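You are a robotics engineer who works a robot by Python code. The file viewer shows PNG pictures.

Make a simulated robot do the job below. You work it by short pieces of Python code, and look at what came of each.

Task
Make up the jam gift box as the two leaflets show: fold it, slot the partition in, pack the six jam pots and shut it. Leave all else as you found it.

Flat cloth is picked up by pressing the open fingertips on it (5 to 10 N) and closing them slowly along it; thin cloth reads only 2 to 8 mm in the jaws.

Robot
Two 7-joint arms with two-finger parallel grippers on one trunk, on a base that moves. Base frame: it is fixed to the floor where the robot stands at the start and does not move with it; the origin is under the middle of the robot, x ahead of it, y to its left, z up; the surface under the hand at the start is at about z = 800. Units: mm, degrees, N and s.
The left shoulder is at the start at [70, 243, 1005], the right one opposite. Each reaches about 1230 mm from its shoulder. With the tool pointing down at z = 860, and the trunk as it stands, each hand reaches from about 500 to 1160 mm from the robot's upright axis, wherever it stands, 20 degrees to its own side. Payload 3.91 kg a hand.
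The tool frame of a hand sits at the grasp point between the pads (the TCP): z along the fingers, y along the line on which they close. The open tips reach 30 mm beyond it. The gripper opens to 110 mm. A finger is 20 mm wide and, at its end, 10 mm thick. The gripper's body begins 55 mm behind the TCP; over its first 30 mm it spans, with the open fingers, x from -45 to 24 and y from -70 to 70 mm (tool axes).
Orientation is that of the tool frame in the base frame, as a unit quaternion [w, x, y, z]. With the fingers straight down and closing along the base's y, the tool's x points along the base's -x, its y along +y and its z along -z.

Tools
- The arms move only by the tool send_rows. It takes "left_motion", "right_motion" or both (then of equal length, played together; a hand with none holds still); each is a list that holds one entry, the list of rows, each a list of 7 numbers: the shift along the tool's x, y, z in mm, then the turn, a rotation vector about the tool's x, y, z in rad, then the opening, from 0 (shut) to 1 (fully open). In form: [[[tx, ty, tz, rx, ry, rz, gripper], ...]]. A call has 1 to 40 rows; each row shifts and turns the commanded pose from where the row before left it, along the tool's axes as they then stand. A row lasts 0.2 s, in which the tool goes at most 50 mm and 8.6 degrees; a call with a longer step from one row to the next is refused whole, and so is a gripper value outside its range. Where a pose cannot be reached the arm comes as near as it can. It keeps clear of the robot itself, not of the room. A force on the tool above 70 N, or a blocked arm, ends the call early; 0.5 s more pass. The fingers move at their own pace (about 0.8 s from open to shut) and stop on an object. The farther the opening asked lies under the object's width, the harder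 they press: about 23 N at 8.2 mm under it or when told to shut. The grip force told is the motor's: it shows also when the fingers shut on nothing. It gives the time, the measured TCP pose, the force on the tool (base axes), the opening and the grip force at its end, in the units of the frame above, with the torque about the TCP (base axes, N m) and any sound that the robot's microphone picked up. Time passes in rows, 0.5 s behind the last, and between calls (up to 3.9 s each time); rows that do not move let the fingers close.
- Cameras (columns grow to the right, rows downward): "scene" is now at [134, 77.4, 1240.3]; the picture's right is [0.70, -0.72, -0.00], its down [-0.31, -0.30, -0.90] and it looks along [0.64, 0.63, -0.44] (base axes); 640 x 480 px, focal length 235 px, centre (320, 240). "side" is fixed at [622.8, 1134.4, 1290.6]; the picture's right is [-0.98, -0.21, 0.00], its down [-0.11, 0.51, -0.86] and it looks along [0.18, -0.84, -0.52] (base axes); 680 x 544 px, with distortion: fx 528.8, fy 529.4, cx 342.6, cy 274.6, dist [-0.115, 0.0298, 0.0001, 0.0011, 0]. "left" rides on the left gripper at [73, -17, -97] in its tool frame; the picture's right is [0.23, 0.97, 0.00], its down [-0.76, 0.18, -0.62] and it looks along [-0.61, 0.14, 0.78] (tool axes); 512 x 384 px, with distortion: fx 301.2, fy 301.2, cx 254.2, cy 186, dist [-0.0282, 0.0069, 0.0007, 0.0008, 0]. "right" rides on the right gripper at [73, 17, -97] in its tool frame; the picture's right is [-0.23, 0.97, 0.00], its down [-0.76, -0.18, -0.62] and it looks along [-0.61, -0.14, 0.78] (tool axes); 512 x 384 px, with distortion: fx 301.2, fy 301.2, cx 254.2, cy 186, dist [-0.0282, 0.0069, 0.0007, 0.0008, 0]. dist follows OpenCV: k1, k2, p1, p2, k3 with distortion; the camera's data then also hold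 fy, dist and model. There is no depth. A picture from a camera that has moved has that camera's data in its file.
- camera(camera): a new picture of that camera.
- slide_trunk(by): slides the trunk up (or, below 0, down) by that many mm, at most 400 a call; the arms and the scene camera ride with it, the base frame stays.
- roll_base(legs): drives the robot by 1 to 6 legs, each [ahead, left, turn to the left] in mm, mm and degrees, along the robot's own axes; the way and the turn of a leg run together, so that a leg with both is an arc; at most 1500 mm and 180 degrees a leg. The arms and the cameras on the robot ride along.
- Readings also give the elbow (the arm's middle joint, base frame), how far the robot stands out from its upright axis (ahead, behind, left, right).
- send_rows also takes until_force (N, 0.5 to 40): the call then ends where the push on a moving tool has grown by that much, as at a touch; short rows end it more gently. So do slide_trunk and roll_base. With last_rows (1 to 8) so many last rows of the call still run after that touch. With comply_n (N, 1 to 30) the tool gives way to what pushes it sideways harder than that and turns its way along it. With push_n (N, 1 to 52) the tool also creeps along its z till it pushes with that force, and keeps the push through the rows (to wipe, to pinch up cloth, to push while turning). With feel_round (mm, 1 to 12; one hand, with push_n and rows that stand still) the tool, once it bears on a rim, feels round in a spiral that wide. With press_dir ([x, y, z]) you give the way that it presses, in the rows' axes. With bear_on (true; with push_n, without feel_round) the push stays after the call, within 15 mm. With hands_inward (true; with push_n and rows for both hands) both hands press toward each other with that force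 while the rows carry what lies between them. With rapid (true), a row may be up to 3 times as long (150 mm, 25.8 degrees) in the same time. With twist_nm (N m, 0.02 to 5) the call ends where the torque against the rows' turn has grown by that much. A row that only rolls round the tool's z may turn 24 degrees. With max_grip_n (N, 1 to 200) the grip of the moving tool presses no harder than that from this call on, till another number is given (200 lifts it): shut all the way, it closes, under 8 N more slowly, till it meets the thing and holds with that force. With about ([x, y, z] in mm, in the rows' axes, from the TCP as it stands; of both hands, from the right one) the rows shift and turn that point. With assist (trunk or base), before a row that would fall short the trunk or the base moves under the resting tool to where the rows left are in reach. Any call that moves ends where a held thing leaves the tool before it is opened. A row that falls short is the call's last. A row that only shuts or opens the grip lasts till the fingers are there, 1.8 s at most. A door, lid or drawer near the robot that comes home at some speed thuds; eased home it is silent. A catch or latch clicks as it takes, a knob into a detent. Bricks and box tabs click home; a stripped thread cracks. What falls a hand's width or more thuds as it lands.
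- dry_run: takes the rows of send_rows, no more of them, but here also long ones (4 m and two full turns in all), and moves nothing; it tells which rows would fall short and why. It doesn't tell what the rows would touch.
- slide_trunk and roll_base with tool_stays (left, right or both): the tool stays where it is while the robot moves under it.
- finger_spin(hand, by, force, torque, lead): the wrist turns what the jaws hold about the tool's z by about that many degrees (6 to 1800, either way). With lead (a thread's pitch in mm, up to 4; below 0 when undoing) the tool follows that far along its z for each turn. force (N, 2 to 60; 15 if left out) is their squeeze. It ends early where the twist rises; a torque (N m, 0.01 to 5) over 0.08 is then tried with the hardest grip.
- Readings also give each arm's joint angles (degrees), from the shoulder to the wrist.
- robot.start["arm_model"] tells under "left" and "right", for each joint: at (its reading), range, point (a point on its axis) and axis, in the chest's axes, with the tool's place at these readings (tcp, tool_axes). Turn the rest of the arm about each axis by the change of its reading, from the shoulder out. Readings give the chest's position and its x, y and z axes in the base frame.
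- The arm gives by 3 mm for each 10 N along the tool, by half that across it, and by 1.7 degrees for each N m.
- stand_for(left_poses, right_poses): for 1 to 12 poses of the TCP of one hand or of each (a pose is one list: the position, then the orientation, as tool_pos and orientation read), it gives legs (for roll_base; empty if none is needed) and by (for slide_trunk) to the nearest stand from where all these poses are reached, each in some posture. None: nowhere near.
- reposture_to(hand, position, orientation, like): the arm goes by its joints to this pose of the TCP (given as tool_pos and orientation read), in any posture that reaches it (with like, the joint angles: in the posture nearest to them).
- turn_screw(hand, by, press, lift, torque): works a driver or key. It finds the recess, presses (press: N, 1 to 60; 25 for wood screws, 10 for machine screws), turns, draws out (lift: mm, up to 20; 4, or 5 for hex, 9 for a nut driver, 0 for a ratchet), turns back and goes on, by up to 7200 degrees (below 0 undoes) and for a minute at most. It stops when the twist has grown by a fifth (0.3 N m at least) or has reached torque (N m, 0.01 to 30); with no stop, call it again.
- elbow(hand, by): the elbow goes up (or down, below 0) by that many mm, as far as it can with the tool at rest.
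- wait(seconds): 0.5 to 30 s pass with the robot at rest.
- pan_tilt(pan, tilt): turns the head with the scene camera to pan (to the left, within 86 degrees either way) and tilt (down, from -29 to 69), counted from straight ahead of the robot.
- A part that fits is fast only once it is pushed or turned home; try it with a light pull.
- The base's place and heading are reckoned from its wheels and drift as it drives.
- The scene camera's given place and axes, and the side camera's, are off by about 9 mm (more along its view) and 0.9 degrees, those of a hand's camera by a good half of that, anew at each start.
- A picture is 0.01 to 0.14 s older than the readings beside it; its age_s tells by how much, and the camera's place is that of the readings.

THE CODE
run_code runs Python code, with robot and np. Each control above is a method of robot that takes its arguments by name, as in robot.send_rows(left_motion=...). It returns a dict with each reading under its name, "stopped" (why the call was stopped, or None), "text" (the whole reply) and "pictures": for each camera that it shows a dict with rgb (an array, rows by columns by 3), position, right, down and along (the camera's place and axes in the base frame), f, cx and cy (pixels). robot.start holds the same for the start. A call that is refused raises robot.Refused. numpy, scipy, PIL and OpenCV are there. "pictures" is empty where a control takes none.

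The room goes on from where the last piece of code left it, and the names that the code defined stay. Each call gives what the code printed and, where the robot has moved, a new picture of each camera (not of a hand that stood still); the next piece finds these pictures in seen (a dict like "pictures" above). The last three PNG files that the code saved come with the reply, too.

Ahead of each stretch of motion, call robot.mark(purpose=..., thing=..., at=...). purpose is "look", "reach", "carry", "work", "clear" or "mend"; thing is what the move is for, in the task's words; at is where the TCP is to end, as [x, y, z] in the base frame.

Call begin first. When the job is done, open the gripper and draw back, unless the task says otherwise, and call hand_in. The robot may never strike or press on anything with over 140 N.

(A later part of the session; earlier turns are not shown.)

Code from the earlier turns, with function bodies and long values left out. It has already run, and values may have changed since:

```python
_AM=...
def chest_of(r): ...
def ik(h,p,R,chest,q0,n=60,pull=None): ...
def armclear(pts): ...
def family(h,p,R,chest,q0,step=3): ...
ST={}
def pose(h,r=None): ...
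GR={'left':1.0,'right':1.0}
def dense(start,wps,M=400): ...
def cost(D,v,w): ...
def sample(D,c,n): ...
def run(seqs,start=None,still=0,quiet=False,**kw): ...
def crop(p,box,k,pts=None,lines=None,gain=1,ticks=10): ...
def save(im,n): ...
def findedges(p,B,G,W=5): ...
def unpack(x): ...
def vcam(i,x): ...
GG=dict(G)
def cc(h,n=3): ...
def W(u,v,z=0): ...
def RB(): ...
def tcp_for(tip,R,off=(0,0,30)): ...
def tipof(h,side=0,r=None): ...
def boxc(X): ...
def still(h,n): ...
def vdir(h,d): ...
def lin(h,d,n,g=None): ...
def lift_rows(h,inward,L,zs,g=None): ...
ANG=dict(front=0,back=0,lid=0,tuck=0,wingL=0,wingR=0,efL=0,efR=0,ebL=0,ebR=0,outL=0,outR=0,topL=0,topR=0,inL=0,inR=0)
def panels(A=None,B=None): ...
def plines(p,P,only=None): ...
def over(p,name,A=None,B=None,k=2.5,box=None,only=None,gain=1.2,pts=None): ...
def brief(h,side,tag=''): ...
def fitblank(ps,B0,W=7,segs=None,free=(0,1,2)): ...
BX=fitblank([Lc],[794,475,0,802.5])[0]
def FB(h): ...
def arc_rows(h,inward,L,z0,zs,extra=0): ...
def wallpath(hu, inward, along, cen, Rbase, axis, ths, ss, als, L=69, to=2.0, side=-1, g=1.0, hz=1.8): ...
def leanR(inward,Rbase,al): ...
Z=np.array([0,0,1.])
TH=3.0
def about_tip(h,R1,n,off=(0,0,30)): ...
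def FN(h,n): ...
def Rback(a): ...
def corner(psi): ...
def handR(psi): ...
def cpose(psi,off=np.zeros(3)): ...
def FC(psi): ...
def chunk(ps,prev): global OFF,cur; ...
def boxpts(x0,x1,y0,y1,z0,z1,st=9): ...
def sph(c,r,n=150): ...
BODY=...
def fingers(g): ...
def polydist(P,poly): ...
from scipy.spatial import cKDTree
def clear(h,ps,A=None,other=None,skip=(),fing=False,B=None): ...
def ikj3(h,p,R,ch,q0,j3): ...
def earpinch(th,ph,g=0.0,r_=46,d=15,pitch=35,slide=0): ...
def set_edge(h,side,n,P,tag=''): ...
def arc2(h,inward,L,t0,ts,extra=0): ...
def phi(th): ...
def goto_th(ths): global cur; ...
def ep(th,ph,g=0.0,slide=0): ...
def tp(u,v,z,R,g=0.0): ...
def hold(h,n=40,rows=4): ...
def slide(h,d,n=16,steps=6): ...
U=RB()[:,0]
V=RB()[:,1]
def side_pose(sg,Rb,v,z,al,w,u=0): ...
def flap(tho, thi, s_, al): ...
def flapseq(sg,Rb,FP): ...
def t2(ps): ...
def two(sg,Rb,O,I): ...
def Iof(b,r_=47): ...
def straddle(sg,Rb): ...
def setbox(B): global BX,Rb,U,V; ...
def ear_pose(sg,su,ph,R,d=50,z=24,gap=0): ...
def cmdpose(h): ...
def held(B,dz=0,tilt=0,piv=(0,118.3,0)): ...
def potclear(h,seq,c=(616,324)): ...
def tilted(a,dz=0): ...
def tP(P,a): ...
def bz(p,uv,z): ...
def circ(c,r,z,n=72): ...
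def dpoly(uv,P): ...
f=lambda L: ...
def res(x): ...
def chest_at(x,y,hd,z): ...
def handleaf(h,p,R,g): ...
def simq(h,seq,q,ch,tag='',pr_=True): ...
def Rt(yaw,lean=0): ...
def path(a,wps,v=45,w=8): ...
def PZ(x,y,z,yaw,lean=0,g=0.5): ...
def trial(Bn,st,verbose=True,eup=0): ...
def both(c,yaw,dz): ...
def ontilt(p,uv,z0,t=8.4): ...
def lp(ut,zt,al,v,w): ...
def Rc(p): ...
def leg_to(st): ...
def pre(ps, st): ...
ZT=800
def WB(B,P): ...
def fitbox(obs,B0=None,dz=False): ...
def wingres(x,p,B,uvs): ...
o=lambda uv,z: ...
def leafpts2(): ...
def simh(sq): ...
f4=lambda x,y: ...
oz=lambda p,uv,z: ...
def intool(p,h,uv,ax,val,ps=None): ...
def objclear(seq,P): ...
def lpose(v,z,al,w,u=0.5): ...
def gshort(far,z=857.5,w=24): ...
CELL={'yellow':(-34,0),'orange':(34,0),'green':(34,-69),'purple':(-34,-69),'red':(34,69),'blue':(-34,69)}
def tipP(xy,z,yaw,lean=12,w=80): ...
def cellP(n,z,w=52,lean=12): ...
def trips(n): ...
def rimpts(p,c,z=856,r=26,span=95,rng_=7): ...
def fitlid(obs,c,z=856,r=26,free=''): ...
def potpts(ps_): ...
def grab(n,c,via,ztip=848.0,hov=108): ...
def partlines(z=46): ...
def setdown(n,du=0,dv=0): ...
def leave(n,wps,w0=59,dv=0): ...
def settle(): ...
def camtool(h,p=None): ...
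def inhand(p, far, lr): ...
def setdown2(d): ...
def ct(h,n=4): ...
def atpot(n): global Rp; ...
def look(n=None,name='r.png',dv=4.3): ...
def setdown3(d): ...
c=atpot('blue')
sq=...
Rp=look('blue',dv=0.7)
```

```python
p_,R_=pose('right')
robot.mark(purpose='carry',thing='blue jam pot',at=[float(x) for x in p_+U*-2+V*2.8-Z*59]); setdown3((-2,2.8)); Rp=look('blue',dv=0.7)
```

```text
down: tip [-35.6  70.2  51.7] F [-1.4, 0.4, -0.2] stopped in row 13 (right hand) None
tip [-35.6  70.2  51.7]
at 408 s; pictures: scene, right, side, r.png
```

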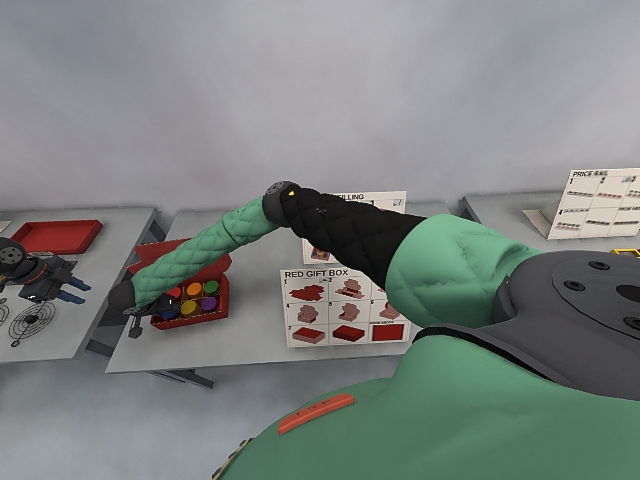

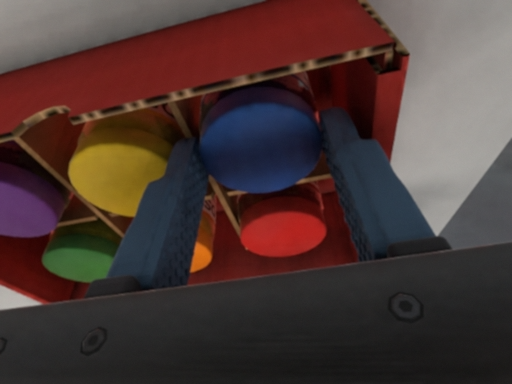

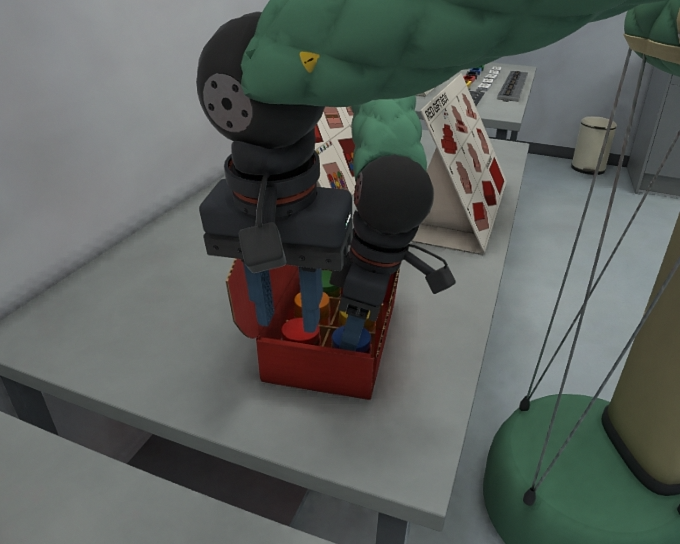

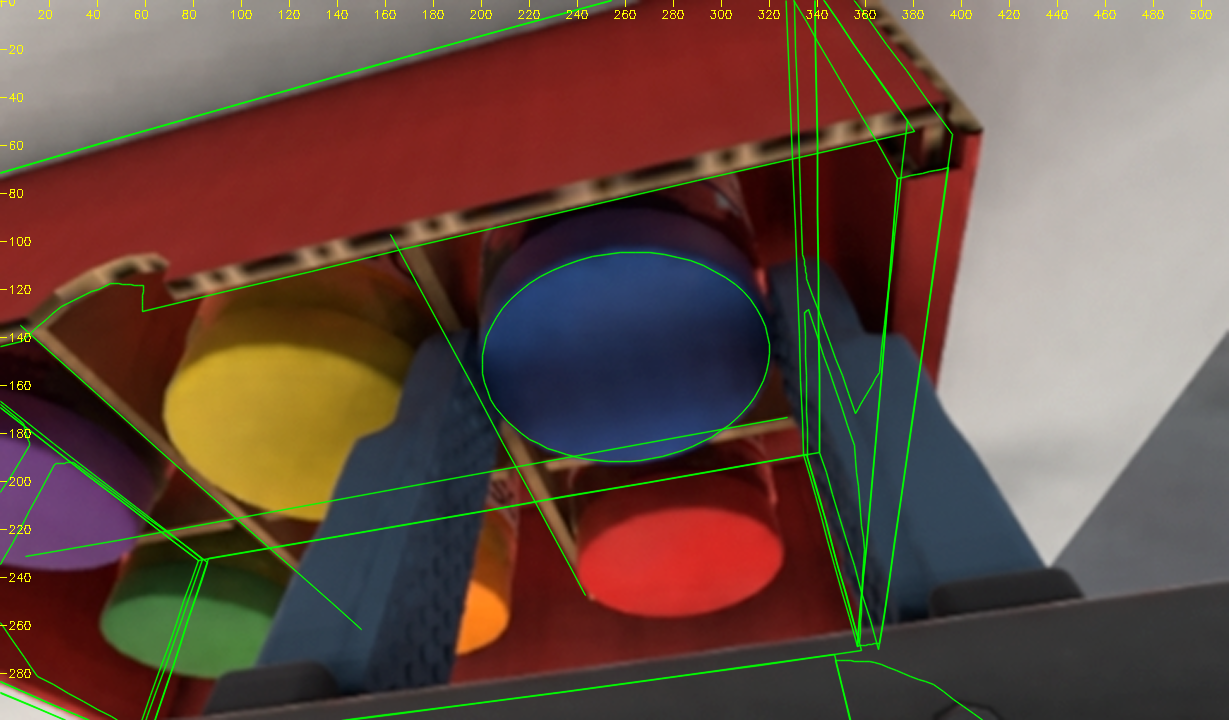

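```python
import os
L=sorted(os.listdir('pics')); print(len(L),L[:12],L[-8:]); print(GG,TH)
for h in BODY:
    B_=BODY[h]; print(h,len(B_))
    for z0 in range(-260,-40,15):
        m=(B_[:,2]>=z0)&(B_[:,2]<z0+15)
        if m.any(): print('  ',z0,B_[m].min(0)[:2],B_[m].max(0)[:2])
```

```text
2092 ['000_left.json', '000_left.png', '000_right.json', '000_right.png', '000_scene.json', '000_scene.png', '000_side.json', '000_side.png', '001_left.json', '001_left.png', '001_right.json', '001_right.png'] ['916_left.json', '916_left.png', '916_right.json', '916_right.png', '916_scene.json', '916_scene.png', '916_side.json', '916_side.png']
{'a': np.float64(74.4845644904776), 'uf': np.float64(143.65999760765322), 'ul': np.float64(143.49165061407632), 'uk': np.float64(288.9826589562289), 'ut': np.float64(352.0168660398842), 'b': np.float64(116.78470147867385), 'be': np.float64(112.4718629764806), 've': 182.5, 'v1': np.float64(186.0), 'v2': 192, 'vi': np.float64(259.27927442803787), 'ui': np.float64(70.21705252065833), 'vl': np.float64(104.93876294306045), 'vw': np.float64(165.05708914851496), 'vt': np.float64(100.56078865461464)} 3.0
left 1254
   -245 [-28.5 -25.9] [32.5 30.7]
   -230 [-43.3 -42.2] [44.3 44. ]
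   -215 [-49.5 -49.5] [49.1 49.1]
   -200 [-51.6 -51.1] [51.7 51.9]
   -185 [-51.1 -51.4] [51.2 50.7]
   -170 [-45.3 -46.6] [47.5 43.7]
   -155 [-33.1 -35.4] [37.4 33. ]
   -140 [-33. -33.] [78.4 33. ]
   -125 [-33. -36.] [97.4 33. ]
   -110 [-45. -58.] [99.6 58. ]
   -95 [-45. -58.] [95.1 58. ]
   -80 [-45. -68.] [26. 68.]
   -65 [-24. -68.] [24. 68.]
right 1254
   -245 [-28.5 -25.9] [32.5 30.7]
   -230 [-43.3 -42.2] [44.3 44. ]
   -215 [-49.5 -49.5] [49.1 49.1]
   -200 [-51.6 -51.1] [51.7 51.9]
   -185 [-51.1 -51.4] [51.2 50.7]
   -170 [-45.3 -46.6] [47.5 43.7]
   -155 [-33.1 -35.4] [37.4 33. ]
   -140 [-33. -33.] [78.4 33. ]
   -125 [-33. -33.] [97.4 36.4]
   -110 [-45. -58.] [99.6 58. ]
   -95 [-45. -58.] [95.1 58. ]
   -80 [-45. -68.] [26. 68.]
   -65 [-24. -68.] [24. 68.]
at 408 s; pictures: none, as the robot has not moved
```

```python
from PIL import Image
import json, glob
# find the scene pictures where the head was nearest to the front leaflet
best=[]
for f in glob.glob('pics/*_scene.json'):
    try: d=json.load(open(f))
    except: continue
    best.append((f,d))
print(best[0][1].keys() if best else None)
ctr=np.array([567,-19,930.])
res=[]
for f,d in best:
    dd=d.get('camera',d)
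    try:
        pos=np.array(dd['position']); al=np.array(dd['along'])
    except Exception as e: continue
    r_=ctr-pos; res.append((round(float(np.linalg.norm(r_))),round(float(np.degrees(np.arccos(al@r_/np.linalg.norm(r_))))),f))
res.sort(); print(res[:10])
```

```text
dict_keys(['position', 'right', 'down', 'along', 'f', 'cx', 'cy', 'age_s'])
[(506, 7, 'pics/003_scene.json'), (506, 7, 'pics/004_scene.json'), (506, 7, 'pics/005_scene.json'), (506, 7, 'pics/006_scene.json'), (506, 7, 'pics/007_scene.json'), (506, 7, 'pics/008_scene.json'), (506, 7, 'pics/009_scene.json'), (506, 7, 'pics/010_scene.json'), (541, 49, 'pics/000_scene.json'), (541, 49, 'pics/001_scene.json')]
at 408 s; pictures: none, as the robot has not moved
```

```python
ims=np.mean([np.array(Image.open(f'pics/{i:03d}_scene.png').convert('RGB')).astype(float) for i in range(3,11)],0).astype(np.uint8)
save(crop({'rgb':ims},(200,150,440,340),5,gain=1.1,ticks=0),'a.png')
```

```text
at 408 s; pictures: a.png
```

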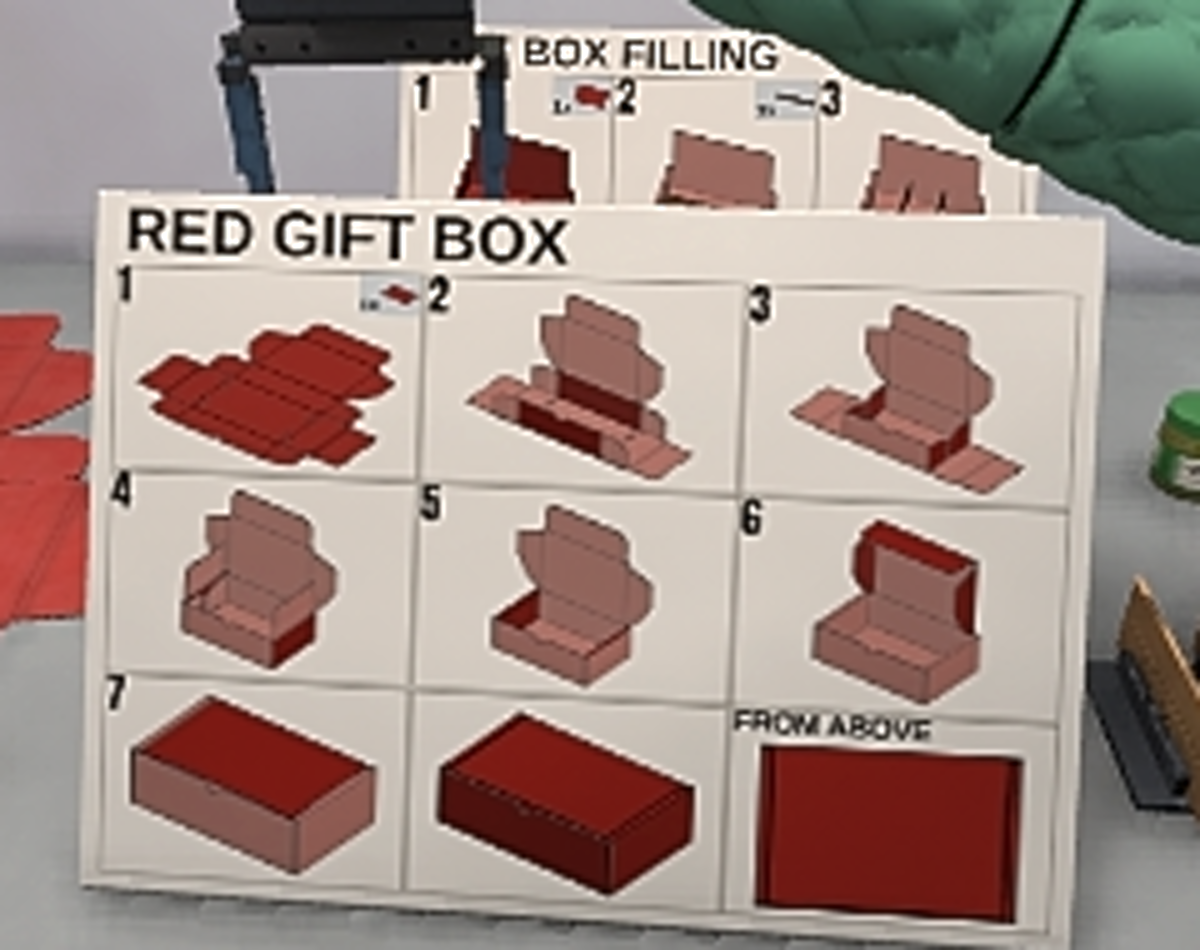

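```python
HU,HZ,LL,VL=76.0,70.5,145.5,105.0
def lidframe(psi):
    c_,s_=np.cos(np.radians(psi)),np.sin(np.radians(psi)); return W(HU,0,HZ),-c_*U+s_*Z,-s_*U-c_*Z
def mkR(z,x):
    z=z/np.linalg.norm(z); x=x-z*(x@z); x/=np.linalg.norm(x); return np.c_[x,np.cross(z,x),z]
def wingP(sg,th,psi,tau=25,back=0,w=0,cs=1,s0=74,w0=19,off=0):
    H,es,n=lidframe(psi); t=np.radians(th); a=np.radians(tau); ew=np.cos(t)*sg*V+np.sin(t)*n; nw=-np.sin(t)*sg*V+np.cos(t)*n
    z=-(np.cos(a)*es+np.sin(a)*ew); R=mkR(z,cs*ew); tip=H+sg*VL*V+s0*es+w0*ew-back*z+off*nw
    return (tip-30*z,R,w/110)
def tuckP(phi,psi,v=20,back=0,w=0,cs=1,d0=18,off=0):
    H,es,n=lidframe(psi); t=np.radians(phi); et=np.cos(t)*es+np.sin(t)*n; nt=-np.sin(t)*es+np.cos(t)*n
    R=mkR(-et,cs*V); tip=H+LL*es+v*V+(d0+back)*et+off*nt
    return (tip+30*et,R,w/110)
def AA(psi,thL=0,thR=0,phi=0): return {'lid':180-ANG['back']-psi,'wingL':thL,'wingR':thR,'tuck':phi}
def segseg(a,b,c,d,n=14):
    P=np.linspace(a,b,n); Q=np.linspace(c,d,n); return np.linalg.norm(P[:,None]-Q[None],axis=2).min()
def armarm(pl,pr): return min(segseg(pl[i],pl[j],pr[k],pr[l]) for i,j in((1,3),(3,5)) for k,l in((1,3),(3,5)))
ch=chest_of(ST); print(ch[0], _AM['left']['rng'].T, _AM['right']['rng'].T)
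def cur(h): return (*pose(h),GR[h])
for cs in (1,-1):
    s=path(cur('right'),[(pose('right')[0]+Z*80,pose('right')[1],.5),wingP(-1,0,94,back=90,w=40,cs=cs),wingP(-1,0,94,w=40,cs=cs)])
    q,_=simq('right',s,ST['right_joint angles'],ch,'appr%d'%cs)
    for a,b in((0,60),(60,115),(115,78)):
        q,_=simq('right',[wingP(-1,t,94,cs=cs) for t in np.linspace(a,b,9)],q,ch,'th%d'%b)
s=path(cur('left'),[wingP(1,0,94,back=90,w=40),wingP(1,0,94,w=40)]); q,_=simq('left',s,ST['left_joint angles'],ch,'appr')
for a,b in((0,60),(60,115),(115,78)):
    q,_=simq('left',[wingP(1,t,94) for t in np.linspace(a,b,9)],q,ch,'th%d'%b)
q0=q
for cs in (1,-1):
    s=path(wingP(1,78,94),[wingP(1,78,94,back=90),tuckP(0,94,back=70,cs=cs),tuckP(0,94,cs=cs)]); q,_=simq('left',s,q0,ch,'tuck%d'%cs)
    for a,b in((0,50),(50,100),(100,65)):
        q,_=simq('left',[tuckP(t,92,cs=cs) for t in np.linspace(a,b,9)],q,ch,'phi%d'%b)
```

```text
[ 149.6  135.1 1472. ] [[ -66.  -23. -147.    2. -164. -115. -172.]
 [ 170.  147.  147.  144.  164.  115.  172.]] [[ -66.  -23. -147.    2. -164. -115. -172.]
 [ 170.  147.  147.  144.  164.  115.  172.]]
 right appr1      n=19 q [96, 18, -139, 97, -90, 19, -172] elb [826, -49, 1500] arm 115 hand 128 lim 0 err 78.7
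 right th60       n=9 q [90, 17, -127, 102, -126, 50, -87] elb [825, -35, 1449] arm 138 hand 118 lim 0 err 34.7
 right th115      n=9 q [84, 9, -119, 91, -114, 76, -46] elb [810, 33, 1400] arm 143 hand 161 lim 20 err 0.0
 right th78       n=9 q [88, 14, -124, 100, -124, 60, -72] elb [822, -14, 1431] arm 154 hand 179 lim 23 err 0.0
 right appr-1     n=19 q [57, 30, -81, 95, -111, 60, -9] elb [749, -183, 1212] arm 116 hand 160 lim 21 err 0.0
 right th60       n=9 q [50, 25, -77, 102, -144, 80, 62] elb [720, -140, 1155] arm 52 hand 148 lim 20 err 0.0
 right th115      n=9 q [46, 12, -69, 91, -154, 106, 106] elb [683, -32, 1107] arm -17 hand 163 lim 9 err 0.0
 right th78       n=9 q [49, 21, -75, 100, -149, 89, 78] elb [710, -108, 1137] arm -17 hand 179 lim 9 err 0.0
 left appr       n=9 q [79, 43, -109, 77, 116, -61, -85] elb [415, 835, 1378] arm 536 hand 474 lim 32 err 0.0
 left th60       n=9 q [89, 48, -124, 95, 87, -33, 0] elb [383, 861, 1441] arm 462 hand 418 lim 23 err 0.0
 left th115      n=9 q [85, 44, -120, 101, 53, -55, 82] elb [413, 842, 1417] arm 361 hand 351 lim 21 err 0.0
 left th78       n=9 q [90, 47, -126, 99, 69, -35, 35] elb [392, 857, 1447] arm 361 hand 351 lim 21 err 0.0
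 left tuck1      n=17 q [97, 33, -125, 93, 98, -62, -52] elb [498, 781, 1511] arm 391 hand 355 lim 20 err 0.0
 left phi50      n=9 q [86, 49, -120, 115, 14, -45, 0] elb [369, 867, 1423] arm 325 hand 321 lim 18 err 0.0
 left phi100     n=9 q [56, 50, -104, 105, -66, -62, 41] elb [306, 846, 1252] arm 300 hand 304 lim 27 err 0.0
 left phi65      n=9 q [73, 53, -111, 115, -12, -47, 10] elb [325, 874, 1353] arm 300 hand 304 lim 29 err 0.0
 left tuck-1     n=20 q [93, 35, -118, 93, 93, -67, 128] elb [484, 795, 1474] arm 391 hand 336 lim 21 err 0.0
 left phi50      n=9 q [75, 52, -106, 115, 17, -47, 169] elb [334, 873, 1366] arm 325 hand 276 lim 3 err 0.0
 left phi100     n=9 q [-3, 17, -14, 105, -66, 1, 171] elb [97, 521, 950] arm 300 hand 261 lim 0 err 0.0
 left phi65      n=9 q [30, 50, -58, 115, 0, -44, 151] elb [205, 818, 1160] arm 300 hand 261 lim 0 err 0.0
at 408 s; pictures: none, as the robot has not moved
```

```python
def fam(h,ps,q0,tag=''):
    F=family(h,ps[0],ps[1],ch,np.array(q0,float),step=6)
    print(tag); 
    for q,e,pts in F[::3]: print('   ',np.round(q).astype(int).tolist(),'elb',np.round(pts[3]).astype(int).tolist(),f'arm {armclear(pts):.0f} e {e:.1f}')
fam('right',wingP(-1,0,94,cs=1),[90,17,-127,102,-126,50,-150],'outer th0')
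for tau in (25,32):
  for th in (0,45,90,115):
    A=AA(94,th,th); l=wingP(1,th,94,tau); r_=wingP(-1,th,94,tau,cs=-1)
    print(tau,th,'L',clear('left',l,A,other=r_,skip=('wingL',)),'  R',clear('right',r_,A,other=l,skip=('wingR',)))
  for a,b in ((115,90),(90,115),(105,105)):
    A=AA(94,a,b); l=wingP(1,a,94,tau); r_=wingP(-1,b,94,tau,cs=-1); print(tau,a,b,clear('left',l,A,other=r_,skip=('wingL',)))
s=path(cur('right'),[(pose('right')[0]+Z*80,pose('right')[1],.5),wingP(-1,0,94,back=90,w=40,cs=-1),wingP(-1,0,94,w=40,cs=-1)])
q,o=simq('right',s,ST['right_joint angles'],ch,'appr'); print([round(armclear(p)) for p in o])
fam('right',wingP(-1,115,94,cs=-1),[46,12,-69,91,-154,106,106],'inner 115')
```

```text
outer th0
    [97, 16, -140, 97, -88, 17, -172] elb [825, -38, 1510] arm 155 e 17.9
25 0 L body tuck 24 | fing lid 9 | table 206/139.4 | hand 219   R body tuck 15 | fing lid 9 | table 206/139.4 | hand 219
25 45 L body tuck 22 | fing lid 8 | table 211/141.0 | hand 161   R body tuck 16 | fing lid 8 | table 211/141.0 | hand 161
25 90 L body tuck 19 | fing lid 8 | table 216/142.1 | hand 74   R body tuck 17 | fing lid 8 | table 216/142.1 | hand 74
25 115 L body tuck -0 | fing lid 3 | table 214/141.6 | hand 13   R body tuck -0 | fing lid 3 | table 214/141.6 | hand 13
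25 115 90 body tuck -0 | fing lid 3 | table 214/141.6 | hand 45
25 90 115 body tuck 19 | fing lid 8 | table 216/142.1 | hand 45
25 105 105 body tuck 10 | fing lid 5 | table 215/141.8 | hand 35
32 0 L body wingL 25 | fing lid 9 | table 197/138.3 | hand 231   R body wingR 25 | fing lid 9 | table 199/138.3 | hand 231
32 45 L body wingL 25 | fing lid 9 | table 204/139.9 | hand 176   R body wingR 25 | fing lid 9 | table 204/139.9 | hand 176
32 90 L body wingL 25 | fing lid 9 | table 207/141.0 | hand 74   R body tuck 23 | fing lid 9 | table 209/141.0 | hand 74
32 115 L body tuck 9 | fing lid 3 | table 206/140.5 | hand 2   R body tuck 9 | fing lid 3 | table 207/140.5 | hand 2
32 115 90 body tuck 9 | fing lid 3 | table 206/140.5 | hand 41
32 90 115 body wingL 25 | fing lid 9 | table 207/141.0 | hand 41
32 105 105 body tuck 23 | fing lid 6 | table 206/140.7 | hand 30
 right appr       n=19 q [57, 30, -81, 95, -111, 60, -9] elb [749, -183, 1212] arm 116 hand 160 lim 21 err 0.0
[116, 129, 149, 158, 158, 157, 156, 156, 158, 160, 164, 168, 170, 165, 159, 145, 131, 121, 116]
inner 115
    [103, -8, -146, 91, -91, 50, 141] elb [757, 173, 1559] arm 236 e 0.0
    [97, -1, -137, 91, -99, 59, 139] elb [788, 119, 1512] arm 223 e 0.0
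    [91, 5, -127, 91, -107, 68, 137] elb [806, 70, 1454] arm 203 e 0.0
    [83, 10, -117, 91, -115, 77, 134] elb [810, 28, 1391] arm 179 e 0.0
    [75, 13, -107, 91, -122, 85, 129] elb [801, -3, 1325] arm 149 e 0.0
    [67, 15, -96, 91, -130, 92, 124] elb [781, -25, 1260] arm 115 e 0.0
    [59, 15, -86, 91, -138, 98, 118] elb [750, -36, 1198] arm 78 e 0.0
    [51, 14, -75, 91, -147, 104, 111] elb [712, -37, 1141] arm 28 e 0.0
    [43, 11, -66, 91, -157, 107, 104] elb [667, -28, 1092] arm -40 e 0.0
at 408 s; pictures: none, as the robot has not moved
```

```python
TAU=36
def Apose(psi,s,tilt=35,v=0,w=110,gap=0):
    # right hand behind the lid, jaws along u, front finger's outer tip corner on the lid's outer face at s
    H,es,n=lidframe(psi); a=np.radians(tilt); z=-np.sin(a)*U-np.cos(a)*Z; R=mkR(z,V); cpt=H+s*es-(1.5+gap)*n+v*V
    so=np.sign(R[:,1]@(-U)); return (cpt-R@np.array([0,so*(w/2+10),30]),R,w/110)
def Bpose(phi,psi,d=42,lean=20,w=80,gap=0,v=0):
    H,es,n=lidframe(psi); t=np.radians(phi); et=np.cos(t)*es+np.sin(t)*n; nt=-np.sin(t)*es+np.cos(t)*n
    R=Rt(BX[2],lean); cpt=H+LL*es+d*et-(1.5+gap)*nt+v*V; return (cpt-R@np.array([-10,0,30]),R,w/110)
wp=lambda sg,th,**k: wingP(sg,th,k.pop('psi',94),tau=TAU,cs=sg,**k)
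F=family('right',*pose('right'),ch,np.array(ST['right_joint angles'],float),step=3)
for zt in (1285,1350,1420):
    q0=min(F,key=lambda f:abs(f[2][3][2]-zt))[0]; print('elbow start',zt)
    s=path(cur('right'),[(pose('right')[0]+Z*80,pose('right')[1],.5),wp(-1,0,back=80,w=40),wp(-1,0,w=40)])
    q,_=simq('right',s,q0,ch,'appr')
    for a,b in((0,115),(115,78)):
        q,_=simq('right',[wp(-1,t) for t in np.linspace(a,b,15)],q,ch,'th%d'%b)
    s=path(wp(-1,78),[wp(-1,78,back=75),(W(40,-150,300),Rt(-130,0),1),(W(130,-100,280),Apose(90,135)[1],1),Apose(90,135,gap=20)]); q,_=simq('right',s,q,ch,'toA')
    q,_=simq('right',[Apose(p,s_) for p,s_ in zip(np.linspace(90,30,10),np.linspace(135,113,10))],q,ch,'A30')
    q,_=simq('right',[Apose(p,113,tilt=p+5) for p in np.linspace(30,0,10)],q,ch,'A0')
s=path(cur('left'),[wp(1,0,back=90,w=40),wp(1,0,w=40)]); q,_=simq('left',s,ST['left_joint angles'],ch,'appr')
for a,b in((0,115),(115,78)): q,_=simq('left',[wp(1,t) for t in np.linspace(a,b,15)],q,ch,'th%d'%b)
s=path(wp(1,78),[wp(1,78,back=90),tuckP(0,94,back=70),tuckP(0,94)]); q,_=simq('left',s,q,ch,'tuck')
for a,b in((0,102),(102,66)): q,_=simq('left',[tuckP(t,90) for t in np.linspace(a,b,15)],q,ch,'phi%d'%b)
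s=path(tuckP(66,90),[tuckP(66,90,back=70),Bpose(66,30,gap=40),Bpose(66,30)]); q,_=simq('left',s,q,ch,'toB')
q,_=simq('left',[Bpose(t,30) for t in np.linspace(66,108,6)],q,ch,'B')
for a,b in ((0,0),(115,90),(90,115),(102,102)):
    A=AA(94,a,b); l=wp(1,a); r_=wp(-1,b); print(a,b,clear('left',l,A,other=r_,skip=('wingL',)),' R',clear('right',r_,A,other=l,skip=('wingR',)))
```

```text
elbow start 1285
 right appr       n=20 q [59, 34, -87, 97, -107, 44, -11] elb [752, -212, 1232] arm 115 hand 137 lim 19 err 0.0
 right th115      n=15 q [46, 11, -73, 91, -164, 109, 107] elb [679, -21, 1105] arm -23 hand 106 lim 0 err 0.0
 right th78       n=15 q [49, 22, -79, 102, -160, 87, 83] elb [710, -116, 1138] arm -23 hand 167 lim 0 err 0.0
 right toA        n=21 q [64, -3, -72, 38, -91, 100, -33] elb [733, 129, 1249] arm 25 hand 150 lim 4 err 0.0
 right A30        n=10 q [55, 2, -74, 56, -94, 94, -22] elb [710, 73, 1172] arm 43 hand 327 lim 15 err 0.0
 right A0         n=10 q [57, 7, -85, 73, -117, 82, -6] elb [726, 34, 1179] arm 43 hand 308 lim 21 err 0.0
elbow start 1350
 right appr       n=20 q [73, 33, -106, 97, -100, 32, -6] elb [796, -188, 1325] arm 130 hand 137 lim 15 err 0.0
 right th115      n=15 q [53, 12, -82, 91, -154, 106, 115] elb [720, -22, 1154] arm 35 hand 106 lim 9 err 0.0
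 right th78       n=15 q [57, 23, -89, 102, -155, 84, 91] elb [749, -110, 1193] arm 35 hand 167 lim 9 err 0.0
 right toA        n=21 q [67, -2, -80, 38, -83, 97, -33] elb [742, 127, 1267] arm 51 hand 150 lim 10 err 0.0
 right A30        n=10 q [59, 3, -83, 56, -86, 90, -22] elb [728, 72, 1199] arm 76 hand 327 lim 19 err 0.0
 right A0         n=10 q [62, 7, -93, 73, -110, 76, -3] elb [749, 41, 1219] arm 76 hand 308 lim 25 err 0.0
elbow start 1420
 right appr       n=20 q [90, 24, -131, 97, -88, 13, -3] elb [826, -111, 1449] arm 141 hand 137 lim 8 err 0.0
 right th115      n=15 q [62, 13, -93, 91, -144, 102, 123] elb [759, -13, 1219] arm 74 hand 106 lim 13 err 0.0
 right th78       n=15 q [67, 22, -101, 102, -149, 79, 99] elb [784, -92, 1261] arm 76 hand 167 lim 13 err 0.0
 right toA        n=21 q [70, -2, -89, 38, -74, 94, -34] elb [750, 128, 1287] arm 80 hand 150 lim 15 err 0.0
 right A30        n=10 q [64, 3, -92, 56, -77, 85, -23] elb [745, 76, 1232] arm 112 hand 327 lim 22 err 0.0
 right A0         n=10 q [69, 6, -103, 73, -102, 70, -1] elb [769, 55, 1269] arm 112 hand 308 lim 26 err 0.0
 left appr       n=9 q [75, 44, -105, 72, 127, -64, -95] elb [405, 835, 1354] arm 566 hand 475 lim 32 err 0.0
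 left th115      n=15 q [76, 47, -110, 105, 34, -59, 88] elb [376, 854, 1363] arm 338 hand 341 lim 13 err 0.0
 left th78       n=15 q [85, 51, -122, 102, 51, -29, 46] elb [352, 874, 1419] arm 338 hand 341 lim 25 err 0.0
 left tuck       n=18 q [100, 31, -129, 93, 101, -59, -53] elb [506, 771, 1530] arm 391 hand 355 lim 16 err 0.0
 left phi102     n=15 q [57, 48, -108, 104, -70, -67, 44] elb [317, 842, 1254] arm 299 hand 303 lim 13 err 0.0
 left phi66      n=15 q [73, 53, -113, 116, -19, -48, 16] elb [326, 874, 1354] arm 299 hand 303 lim 28 err 0.0
 left toB        n=18 q [61, 55, -99, 120, 39, -60, 61] elb [279, 875, 1304] arm 305 hand 268 lim 13 err 0.0
 left B          n=6 q [61, 53, -99, 116, 40, -59, 60] elb [298, 866, 1295] arm 297 hand 267 lim 24 err 0.0
0 0 body wingL 24 | fing lid 9 | table 188/137.8 | hand 232  R body wingR 24 | fing lid 9 | table 194/137.8 | hand 232
115 90 body tuck 14 | fing lid 4 | table 196/139.9 | hand 39  R body wingR 24 | fing lid 9 | table 205/140.3 | hand 39
90 115 body wingL 24 | fing lid 9 | table 198/140.3 | hand 39  R body tuck 14 | fing lid 4 | table 202/139.9 | hand 39
102 102 body wingL 24 | fing lid 7 | table 197/140.2 | hand 36  R body wingR 24 | fing lid 7 | table 204/140.2 | hand 36
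at 408 s; pictures: none, as the robot has not moved
```

```python
print([k for k in ST if 'stand' in k or 'out' in k], [ST[k] for k in ST if 'stand' in k])
def quiet(h,seq,q,ch_):
    q=np.array(q,float); rng=_AM[h]['rng']; mc=ml=1e9; me=0; out=[]; mv=0
    for p,R,g in seq:
        qn,e,pts=ik(h,p,R,ch_,q); mv=max(mv,np.abs(qn-q).max()); q=qn; mc=min(mc,armclear(pts)); me=max(me,e); ml=min(ml,(q-rng[:,0]).min(),(rng[:,1]-q).min()); out.append(pts)
    return q,f'arm {mc:.0f} lim {ml:.0f} err {me:.1f} step {mv:.0f}',out
def trystand(st,zc):
    ch2=chest_at(*st,zc); print('stand',st,zc)
    pr=(W(-20,-190,300),wp(-1,0)[1],.4); 
    a=pre(pr,st); q,t,_=quiet('right',path(cur('right'),[(pose('right')[0]+Z*80,pose('right')[1],.5),(np.array([700,380,1200.]),Rt(-45,0),.5),(a[0]+Z*100,a[1],a[2])]),ST['right_joint angles'],ch); print('  Rpre',np.round(a[0]),t)
    segs=[path((pr[0]+Z*100,pr[1],.4),[wp(-1,0,back=80),wp(-1,0)]),[wp(-1,t) for t in np.r_[np.linspace(0,115,16),np.linspace(115,78,6)]],
      path(wp(-1,78),[wp(-1,78,back=75),(W(40,-150,300),Rt(-130,0),1),(W(130,-100,280),Apose(90,135)[1],1),Apose(90,135,gap=20)]),
      [Apose(p,s_) for p,s_ in zip(np.linspace(90,30,10),np.linspace(135,113,10))]+[Apose(p,113,tilt=p+5) for p in np.linspace(30,0,10)]]
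    for s in segs: q,t,o=quiet('right',s,q,ch2); print('   R',t,np.round(q).astype(int).tolist(),np.round(o[-1][3]).astype(int).tolist())
    pl=(W(40,230,320),wp(1,0)[1],.4); a=pre(pl,st); q,t,_=quiet('left',path(cur('left'),[a]),ST['left_joint angles'],ch); print('  Lpre',np.round(a[0]),t)
    segs=[path(pl,[wp(1,0,back=80),wp(1,0)]),[wp(1,t) for t in np.r_[np.linspace(0,115,16),np.linspace(115,78,6)]],path(wp(1,78),[wp(1,78,back=90),tuckP(0,94,back=70),tuckP(0,94)]),
      [tuckP(t,90) for t in np.r_[np.linspace(0,102,15),np.linspace(102,66,6)]],path(tuckP(66,90),[tuckP(66,90,back=70),Bpose(66,30,gap=40),Bpose(66,30),Bpose(108,30)])]
    for s in segs: q,t,o=quiet('left',s,q,ch2); print('   L',t,np.round(q).astype(int).tolist(),np.round(o[-1][3]).astype(int).tolist())
trystand((170,500,0),1472); trystand((150,400,8),1472); trystand((140,330,14),1472)
```

```text
['stands out', "left joints allow a turn about the tool's z of", "right joints allow a turn about the tool's z of"] [[851.0, 270.0, 781.0, 306.0]]
stand (170, 500, 0) 1472
  Rpre [ 721.  136. 1100.] arm 115 lim 14 err 0.0 step 7
   R arm 62 lim 16 err 0.0 step 5 [51, 47, -79, 104, -92, 53, -44] [551, -123, 1231]
   R arm 21 lim 1 err 0.0 step 13 [48, 43, -84, 120, -157, 72, 71] [557, -91, 1194]
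   R arm 51 lim 7 err 0.0 step 9 [65, 16, -87, 70, -82, 99, -35] [725, 137, 1257]
   R arm 64 lim 16 err 0.0 step 4 [60, 25, -97, 99, -115, 78, -12] [676, 53, 1217]
  Lpre [ 648.  554. 1120.] arm 477 lim 26 err 0.0 step 4
   L arm 568 lim 28 err 0.0 step 3 [77, 51, -113, 104, 108, -35, -53] [602, 1129, 1378]
   L arm 338 lim 21 err 0.0 step 22 [59, 49, -97, 121, 24, -65, 78] [572, 1118, 1276]
   L arm 391 lim 12 err 0.0 step 9 [81, 33, -105, 107, 82, -75, -14] [711, 998, 1399]
   L arm 299 lim 1 err 0.0 step 10 [74, 31, -122, 125, -8, -94, 27] [702, 983, 1326]
   L arm 297 lim 3 err 0.0 step 5 [35, 35, -80, 123, 21, -91, 82] [520, 1013, 1100]
stand (150, 400, 8) 1472
  Rpre [ 720.  156. 1100.] arm 115 lim 12 err 0.0 step 7
   R arm 77 lim 15 err 0.0 step 5 [51, 47, -79, 105, -97, 50, -34] [613, -163, 1229]
   R arm -21 lim 0 err 0.0 step 13 [46, 40, -81, 118, -159, 78, 75] [615, -107, 1170]
   R arm 34 lim 5 err 0.0 step 9 [63, 15, -81, 66, -85, 100, -31] [742, 120, 1238]
   R arm 51 lim 15 err 0.0 step 4 [57, 24, -91, 95, -117, 80, -8] [704, 41, 1194]
  Lpre [ 705.  580. 1120.] arm 501 lim 32 err 0.0 step 4
   L arm 568 lim 37 err 0.0 step 3 [76, 47, -110, 96, 117, -43, -68] [518, 1062, 1369]
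   L arm 338 lim 21 err 0.0 step 23 [66, 49, -103, 116, 30, -54, 70] [485, 1069, 1316]
   L arm 391 lim 17 err 0.0 step 9 [88, 30, -112, 103, 87, -69, -25] [637, 948, 1447]
   L arm 299 lim 15 err 0.0 step 11 [76, 35, -122, 123, -12, -81, 24] [592, 983, 1346]
   L arm 297 lim 9 err 0.0 step 5 [44, 39, -87, 122, 27, -82, 78] [457, 995, 1160]
stand (140, 330, 14) 1472
  Rpre [ 725.  165. 1100.] arm 115 lim 12 err 0.0 step 6
   R arm 91 lim 14 err 0.0 step 4 [50, 47, -79, 105, -101, 48, -26] [658, -184, 1229]
   R arm -36 lim 0 err 0.0 step 13 [44, 38, -78, 116, -160, 82, 79] [653, -113, 1158]
   R arm 23 lim 4 err 0.0 step 9 [61, 16, -77, 63, -86, 100, -29] [753, 110, 1229]
   R arm 46 lim 15 err 0.0 step 4 [55, 23, -87, 92, -117, 82, -6] [722, 35, 1183]
  Lpre [ 755.  589. 1120.] arm 515 lim 32 err 0.0 step 5
   L arm 568 lim 39 err 0.0 step 3 [75, 43, -108, 88, 121, -50, -76] [468, 1003, 1360]
   L arm 338 lim 19 err 0.0 step 26 [72, 46, -108, 111, 35, -47, 64] [432, 1022, 1344]
   L arm 391 lim 22 err 0.0 step 10 [92, 26, -118, 99, 92, -65, -33] [589, 900, 1480]
   L arm 299 lim 22 err 0.0 step 12 [77, 36, -122, 120, -13, -72, 22] [511, 966, 1356]
   L arm 297 lim 10 err 0.0 step 5 [50, 40, -91, 120, 31, -76, 73] [404, 969, 1197]
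at 408 s; pictures: none, as the robot has not moved
```

```python
print(ST.keys())
s=path(cur('right'),[(pose('right')[0]+Z*70,pose('right')[1],.5),(W(-20,-60,215),Rt(-35,0),.4),wp(-1,0,back=85,w=40)]); qa,t,o=quiet('right',s,ST['right_joint angles'],ch); print(t,np.round(qa),np.round(o[-1][3]))
F=family('right',*s[-1][:2],ch,qa,step=3)
for zt in (1380,1430,1480):
    q=min(F,key=lambda f:abs(f[2][3][2]-zt))[0]; print(zt,np.round(q))
    segs=[path(s[-1],[wp(-1,0)]),[wp(-1,t) for t in np.r_[np.linspace(0,115,16),np.linspace(115,78,6)]],
      path(wp(-1,78),[wp(-1,78,back=75),(W(40,-150,300),Rt(-130,0),1),(W(130,-100,280),Apose(90,135)[1],1),Apose(90,135,gap=20)]),
      [Apose(p,s_) for p,s_ in zip(np.linspace(90,30,10),np.linspace(135,113,10))]+[Apose(p,113,tilt=p+5) for p in np.linspace(30,0,10)]]
    for s_ in segs: q,t,o=quiet('right',s_,q,ch); print('   R',t,np.round(q).astype(int).tolist(),np.round(o[-1][3]).astype(int).tolist())
```

```text
dict_keys(['stopped', 'text', 'time', 'left_tool_pos', 'left_orientation', 'left_ft_force', 'left_moment', 'left_opening', 'left_gripper_force', 'left_joint angles', 'left_elbow', 'right_tool_pos', 'right_orientation', 'right_ft_force', 'right_moment', 'right_opening', 'right_gripper_force', 'right_joint angles', 'right_elbow', 'trunk travel left (down, up)', 'robot x, y, heading', 'stands out', 'chest position', 'chest axes', 'head pan, tilt', 'left_mean force', 'right_mean force', "left joints allow a turn about the tool's z of", "right joints allow a turn about the tool's z of", 'right_still pressing with', 'stopped in row 6 (left hand)', 'stopped in row 4 (left hand)', 'stopped in row 7 (left hand)', 'stopped in row 10 (left hand)', 'stopped in row 8 (left hand)', 'stopped in row 5 (left hand)', 'left_still pressing with',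 'heard', 'stopped in row 3 (right hand)', 'stopped in row 12 (right hand)', 'stopped in row 4 (right hand)', 'stopped in row 13 (right hand)'])
arm 115 lim 21 err 0.0 step 6 [  55.   40.  -76.  104. -106.   53.  -13.] [ 732. -268. 1231.]
1380 [  79.   39. -107.  104.  -96.   33.   -7.]
   R arm 131 lim 39 err 0.0 step 4 [75, 32, -108, 97, -99, 30, -6] [799, -184, 1335]
   R arm 40 lim 9 err 0.0 step 18 [58, 23, -90, 102, -154, 83, 92] [753, -109, 1201]
   R arm 54 lim 10 err 0.0 step 10 [67, -2, -81, 38, -82, 97, -33] [743, 127, 1269]
   R arm 80 lim 19 err 0.0 step 6 [63, 7, -94, 73, -109, 76, -3] [752, 42, 1225]
1430 [  87.   37. -117.  104.  -92.   27.   -6.]
   R arm 136 lim 29 err 0.0 step 4 [81, 30, -118, 97, -96, 23, -4] [814, -159, 1383]
   R arm 61 lim 11 err 0.0 step 22 [63, 22, -96, 102, -151, 81, 96] [771, -101, 1233]
   R arm 68 lim 13 err 0.0 step 10 [69, -2, -86, 38, -78, 95, -34] [747, 128, 1279]
   R arm 97 lim 21 err 0.0 step 6 [66, 7, -99, 73, -105, 73, -2] [762, 48, 1248]
1480 [  93.   33. -127.  104.  -87.   20.   -6.]
   R arm 140 lim 20 err 0.0 step 4 [88, 26, -127, 97, -91, 16, -3] [824, -126, 1431]
   R arm 72 lim 13 err 0.0 step 27 [66, 22, -100, 102, -149, 80, 98] [782, -94, 1256]
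   R arm 78 lim 15 err 0.0 step 10 [70, -2, -89, 38, -75, 94, -34] [750, 128, 1286]
   R arm 109 lim 22 err 0.0 step 6 [68, 6, -103, 73, -102, 70, -1] [768, 54, 1265]
at 408 s; pictures: none, as the robot has not moved
```

```python
def minclear(h,seq,As=None,others=None,skip=()):
    bb=(1e9,); bf=(1e9,); dh=1e9; tb=1e9
    for i,(p,R,g) in enumerate(seq):
        A=As[i] if isinstance(As,list) else As; P=panels(A); Pb=BODY[h]@R.T+p; Pf=fingers(g)@R.T+p
        for n,pl in P.items():
            if n[0]=='e' or n=='base': continue
            bb=min(bb,(round(float(polydist(Pb,pl).min()),1),n,i))
            if n not in skip: bf=min(bf,(round(float(polydist(Pf,pl).min()),1),n,i))
        tb=min(tb,min(Pb[:,2].min(),Pf[:,2].min())-ZT)
        o='right' if h=='left' else 'left'; po,Ro,go=others[i] if others else cur(o)
        dh=min(dh,cKDTree(np.vstack([BODY[o],fingers(go)])@Ro.T+po).query(np.vstack([Pb,Pf]))[0].min())
    print(f'  {h}: body',bb,'fing',bf,f'table {tb:.0f} hands {dh:.0f}')
def pad(s,n,front=False): return ([s[0]]*(n-len(s))+list(s)) if front else (list(s)+[s[-1]]*(n-len(s)))
sq=leave('blue',[(W(-35,-40,205),Rt(-25,14),.45),(W(5,-165,255),Rt(-62,-12),.4),wp(-1,0,back=85,w=40)],w0=57)
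n=len(sq['right']); D=dense(cur('left'),[(W(45,245,262),Rt(-90,24),.34),wp(1,0,back=85,w=40)]); sl=sample(D,cost(D,45,8),12)
sq['left']=[cur('left')]*(n-12)+sl
simh(sq); minclear('right',sq['right'][4:],others=sq['left'][4:]); minclear('left',sq['left'],others=sq['right'])
print([np.round(boxc(x[0]+30*x[1][:,2])).astype(int).tolist() for x in sq['right']])
```

```text
right            n=21 q [56, 40, -77, 104, -106, 53, -13] elb [733, -268, 1232] arm 109 hand 120 lim 21 err 0.0
['body front 81 | fing inL 1 | table 153/72.4 | hand 100', 'body tuck 99 | fing topL 49 | table 201/120.6 | hand 100', 'body tuck 91 | fing front 91 | table 240/160.2 | hand 152', 'body tuck 71 | fing lid 82 | table 267/186.2 | hand 208']
 right            n=21 q [56, 40, -77, 104, -106, 53, -13] elb [733, -268, 1232] arm 109 hand 120 lim 21 err 0.0
 left            n=21 q [79, 46, -104, 72, 129, -70, -95] elb [390, 851, 1389] arm 586 hand 525 lim 31 err 0.0
  right: body (48.5, 'tuck', 7) fing (22.1, 'inL', 0) table 94 hands 97
  left: body (108.9, 'tuck', 20) fing (31.0, 'wingL', 20) table 204 hands 97
[[-36, 70, 52], [-36, 70, 53], [-36, 70, 64], [-36, 70, 75], [-38, 70, 97], [-38, 66, 123], [-36, 34, 146], [-32, -7, 162], [-28, -44, 177], [-26, -71, 189], [-22, -96, 200], [-17, -119, 211], [-11, -139, 219], [-4, -153, 224], [5, -161, 226], [18, -167, 226], [34, -171, 225], [53, -174, 222], [69, -175, 218], [80, -174, 215], [86, -174, 213]]
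at 408 s; pictures: none, as the robot has not moved
```

```python
robot.mark(purpose='reach',thing="lid's side wings",at=[float(x) for x in sq['right'][-1][0]]); r=run(sq)
Lp=ct('left',4); Rp=ct('right',4); Sp=cc('side',4)
over(Lp,'l.png',k=2.2); over(Rp,'r.png',k=2.2); over(Sp,'s.png',k=4,box=(190,200,430,420))
```

```text
t 413.6 stopped: None
  left p [837.7, 710.3, 1038.3] z [-0.052, -0.589, -0.806] y [0.998, 0.002, -0.066] F [0.5, -0.3, 0.4] M [0.0, 0.04, 0.03] open 39.4 g 0.0
     q [79.9, 47.7, -103.9, 73.8, 127.9, -69.5, -94.6] elb [375.5, 852.8, 1393.1] leafclear 617
  right p [839.8, 328.5, 1035.9] z [-0.056, 0.584, -0.809] y [0.998, 0.002, -0.068] F [0.0, 0.4, 0.2] M [0.0, -0.02, 0.03] open 40.3 g 0.1
     q [55.8, 39.9, -76.2, 105.6, -107.3, 53.0, -11.5] elb [726.6, -275.3, 1231.2] leafclear 130
  >> left joints allow a turn about the tool's z of: [80.0, -280.0]
  >> right joints allow a turn about the tool's z of: [220.0, -160.0]
   miss right [ 0.7 -0.4 -1.2] 0.27
   miss left [-0.7 -1.7  1.2] 0.23
at 414 s; pictures: scene, right, left, side, l.png, r.png, s.png
```

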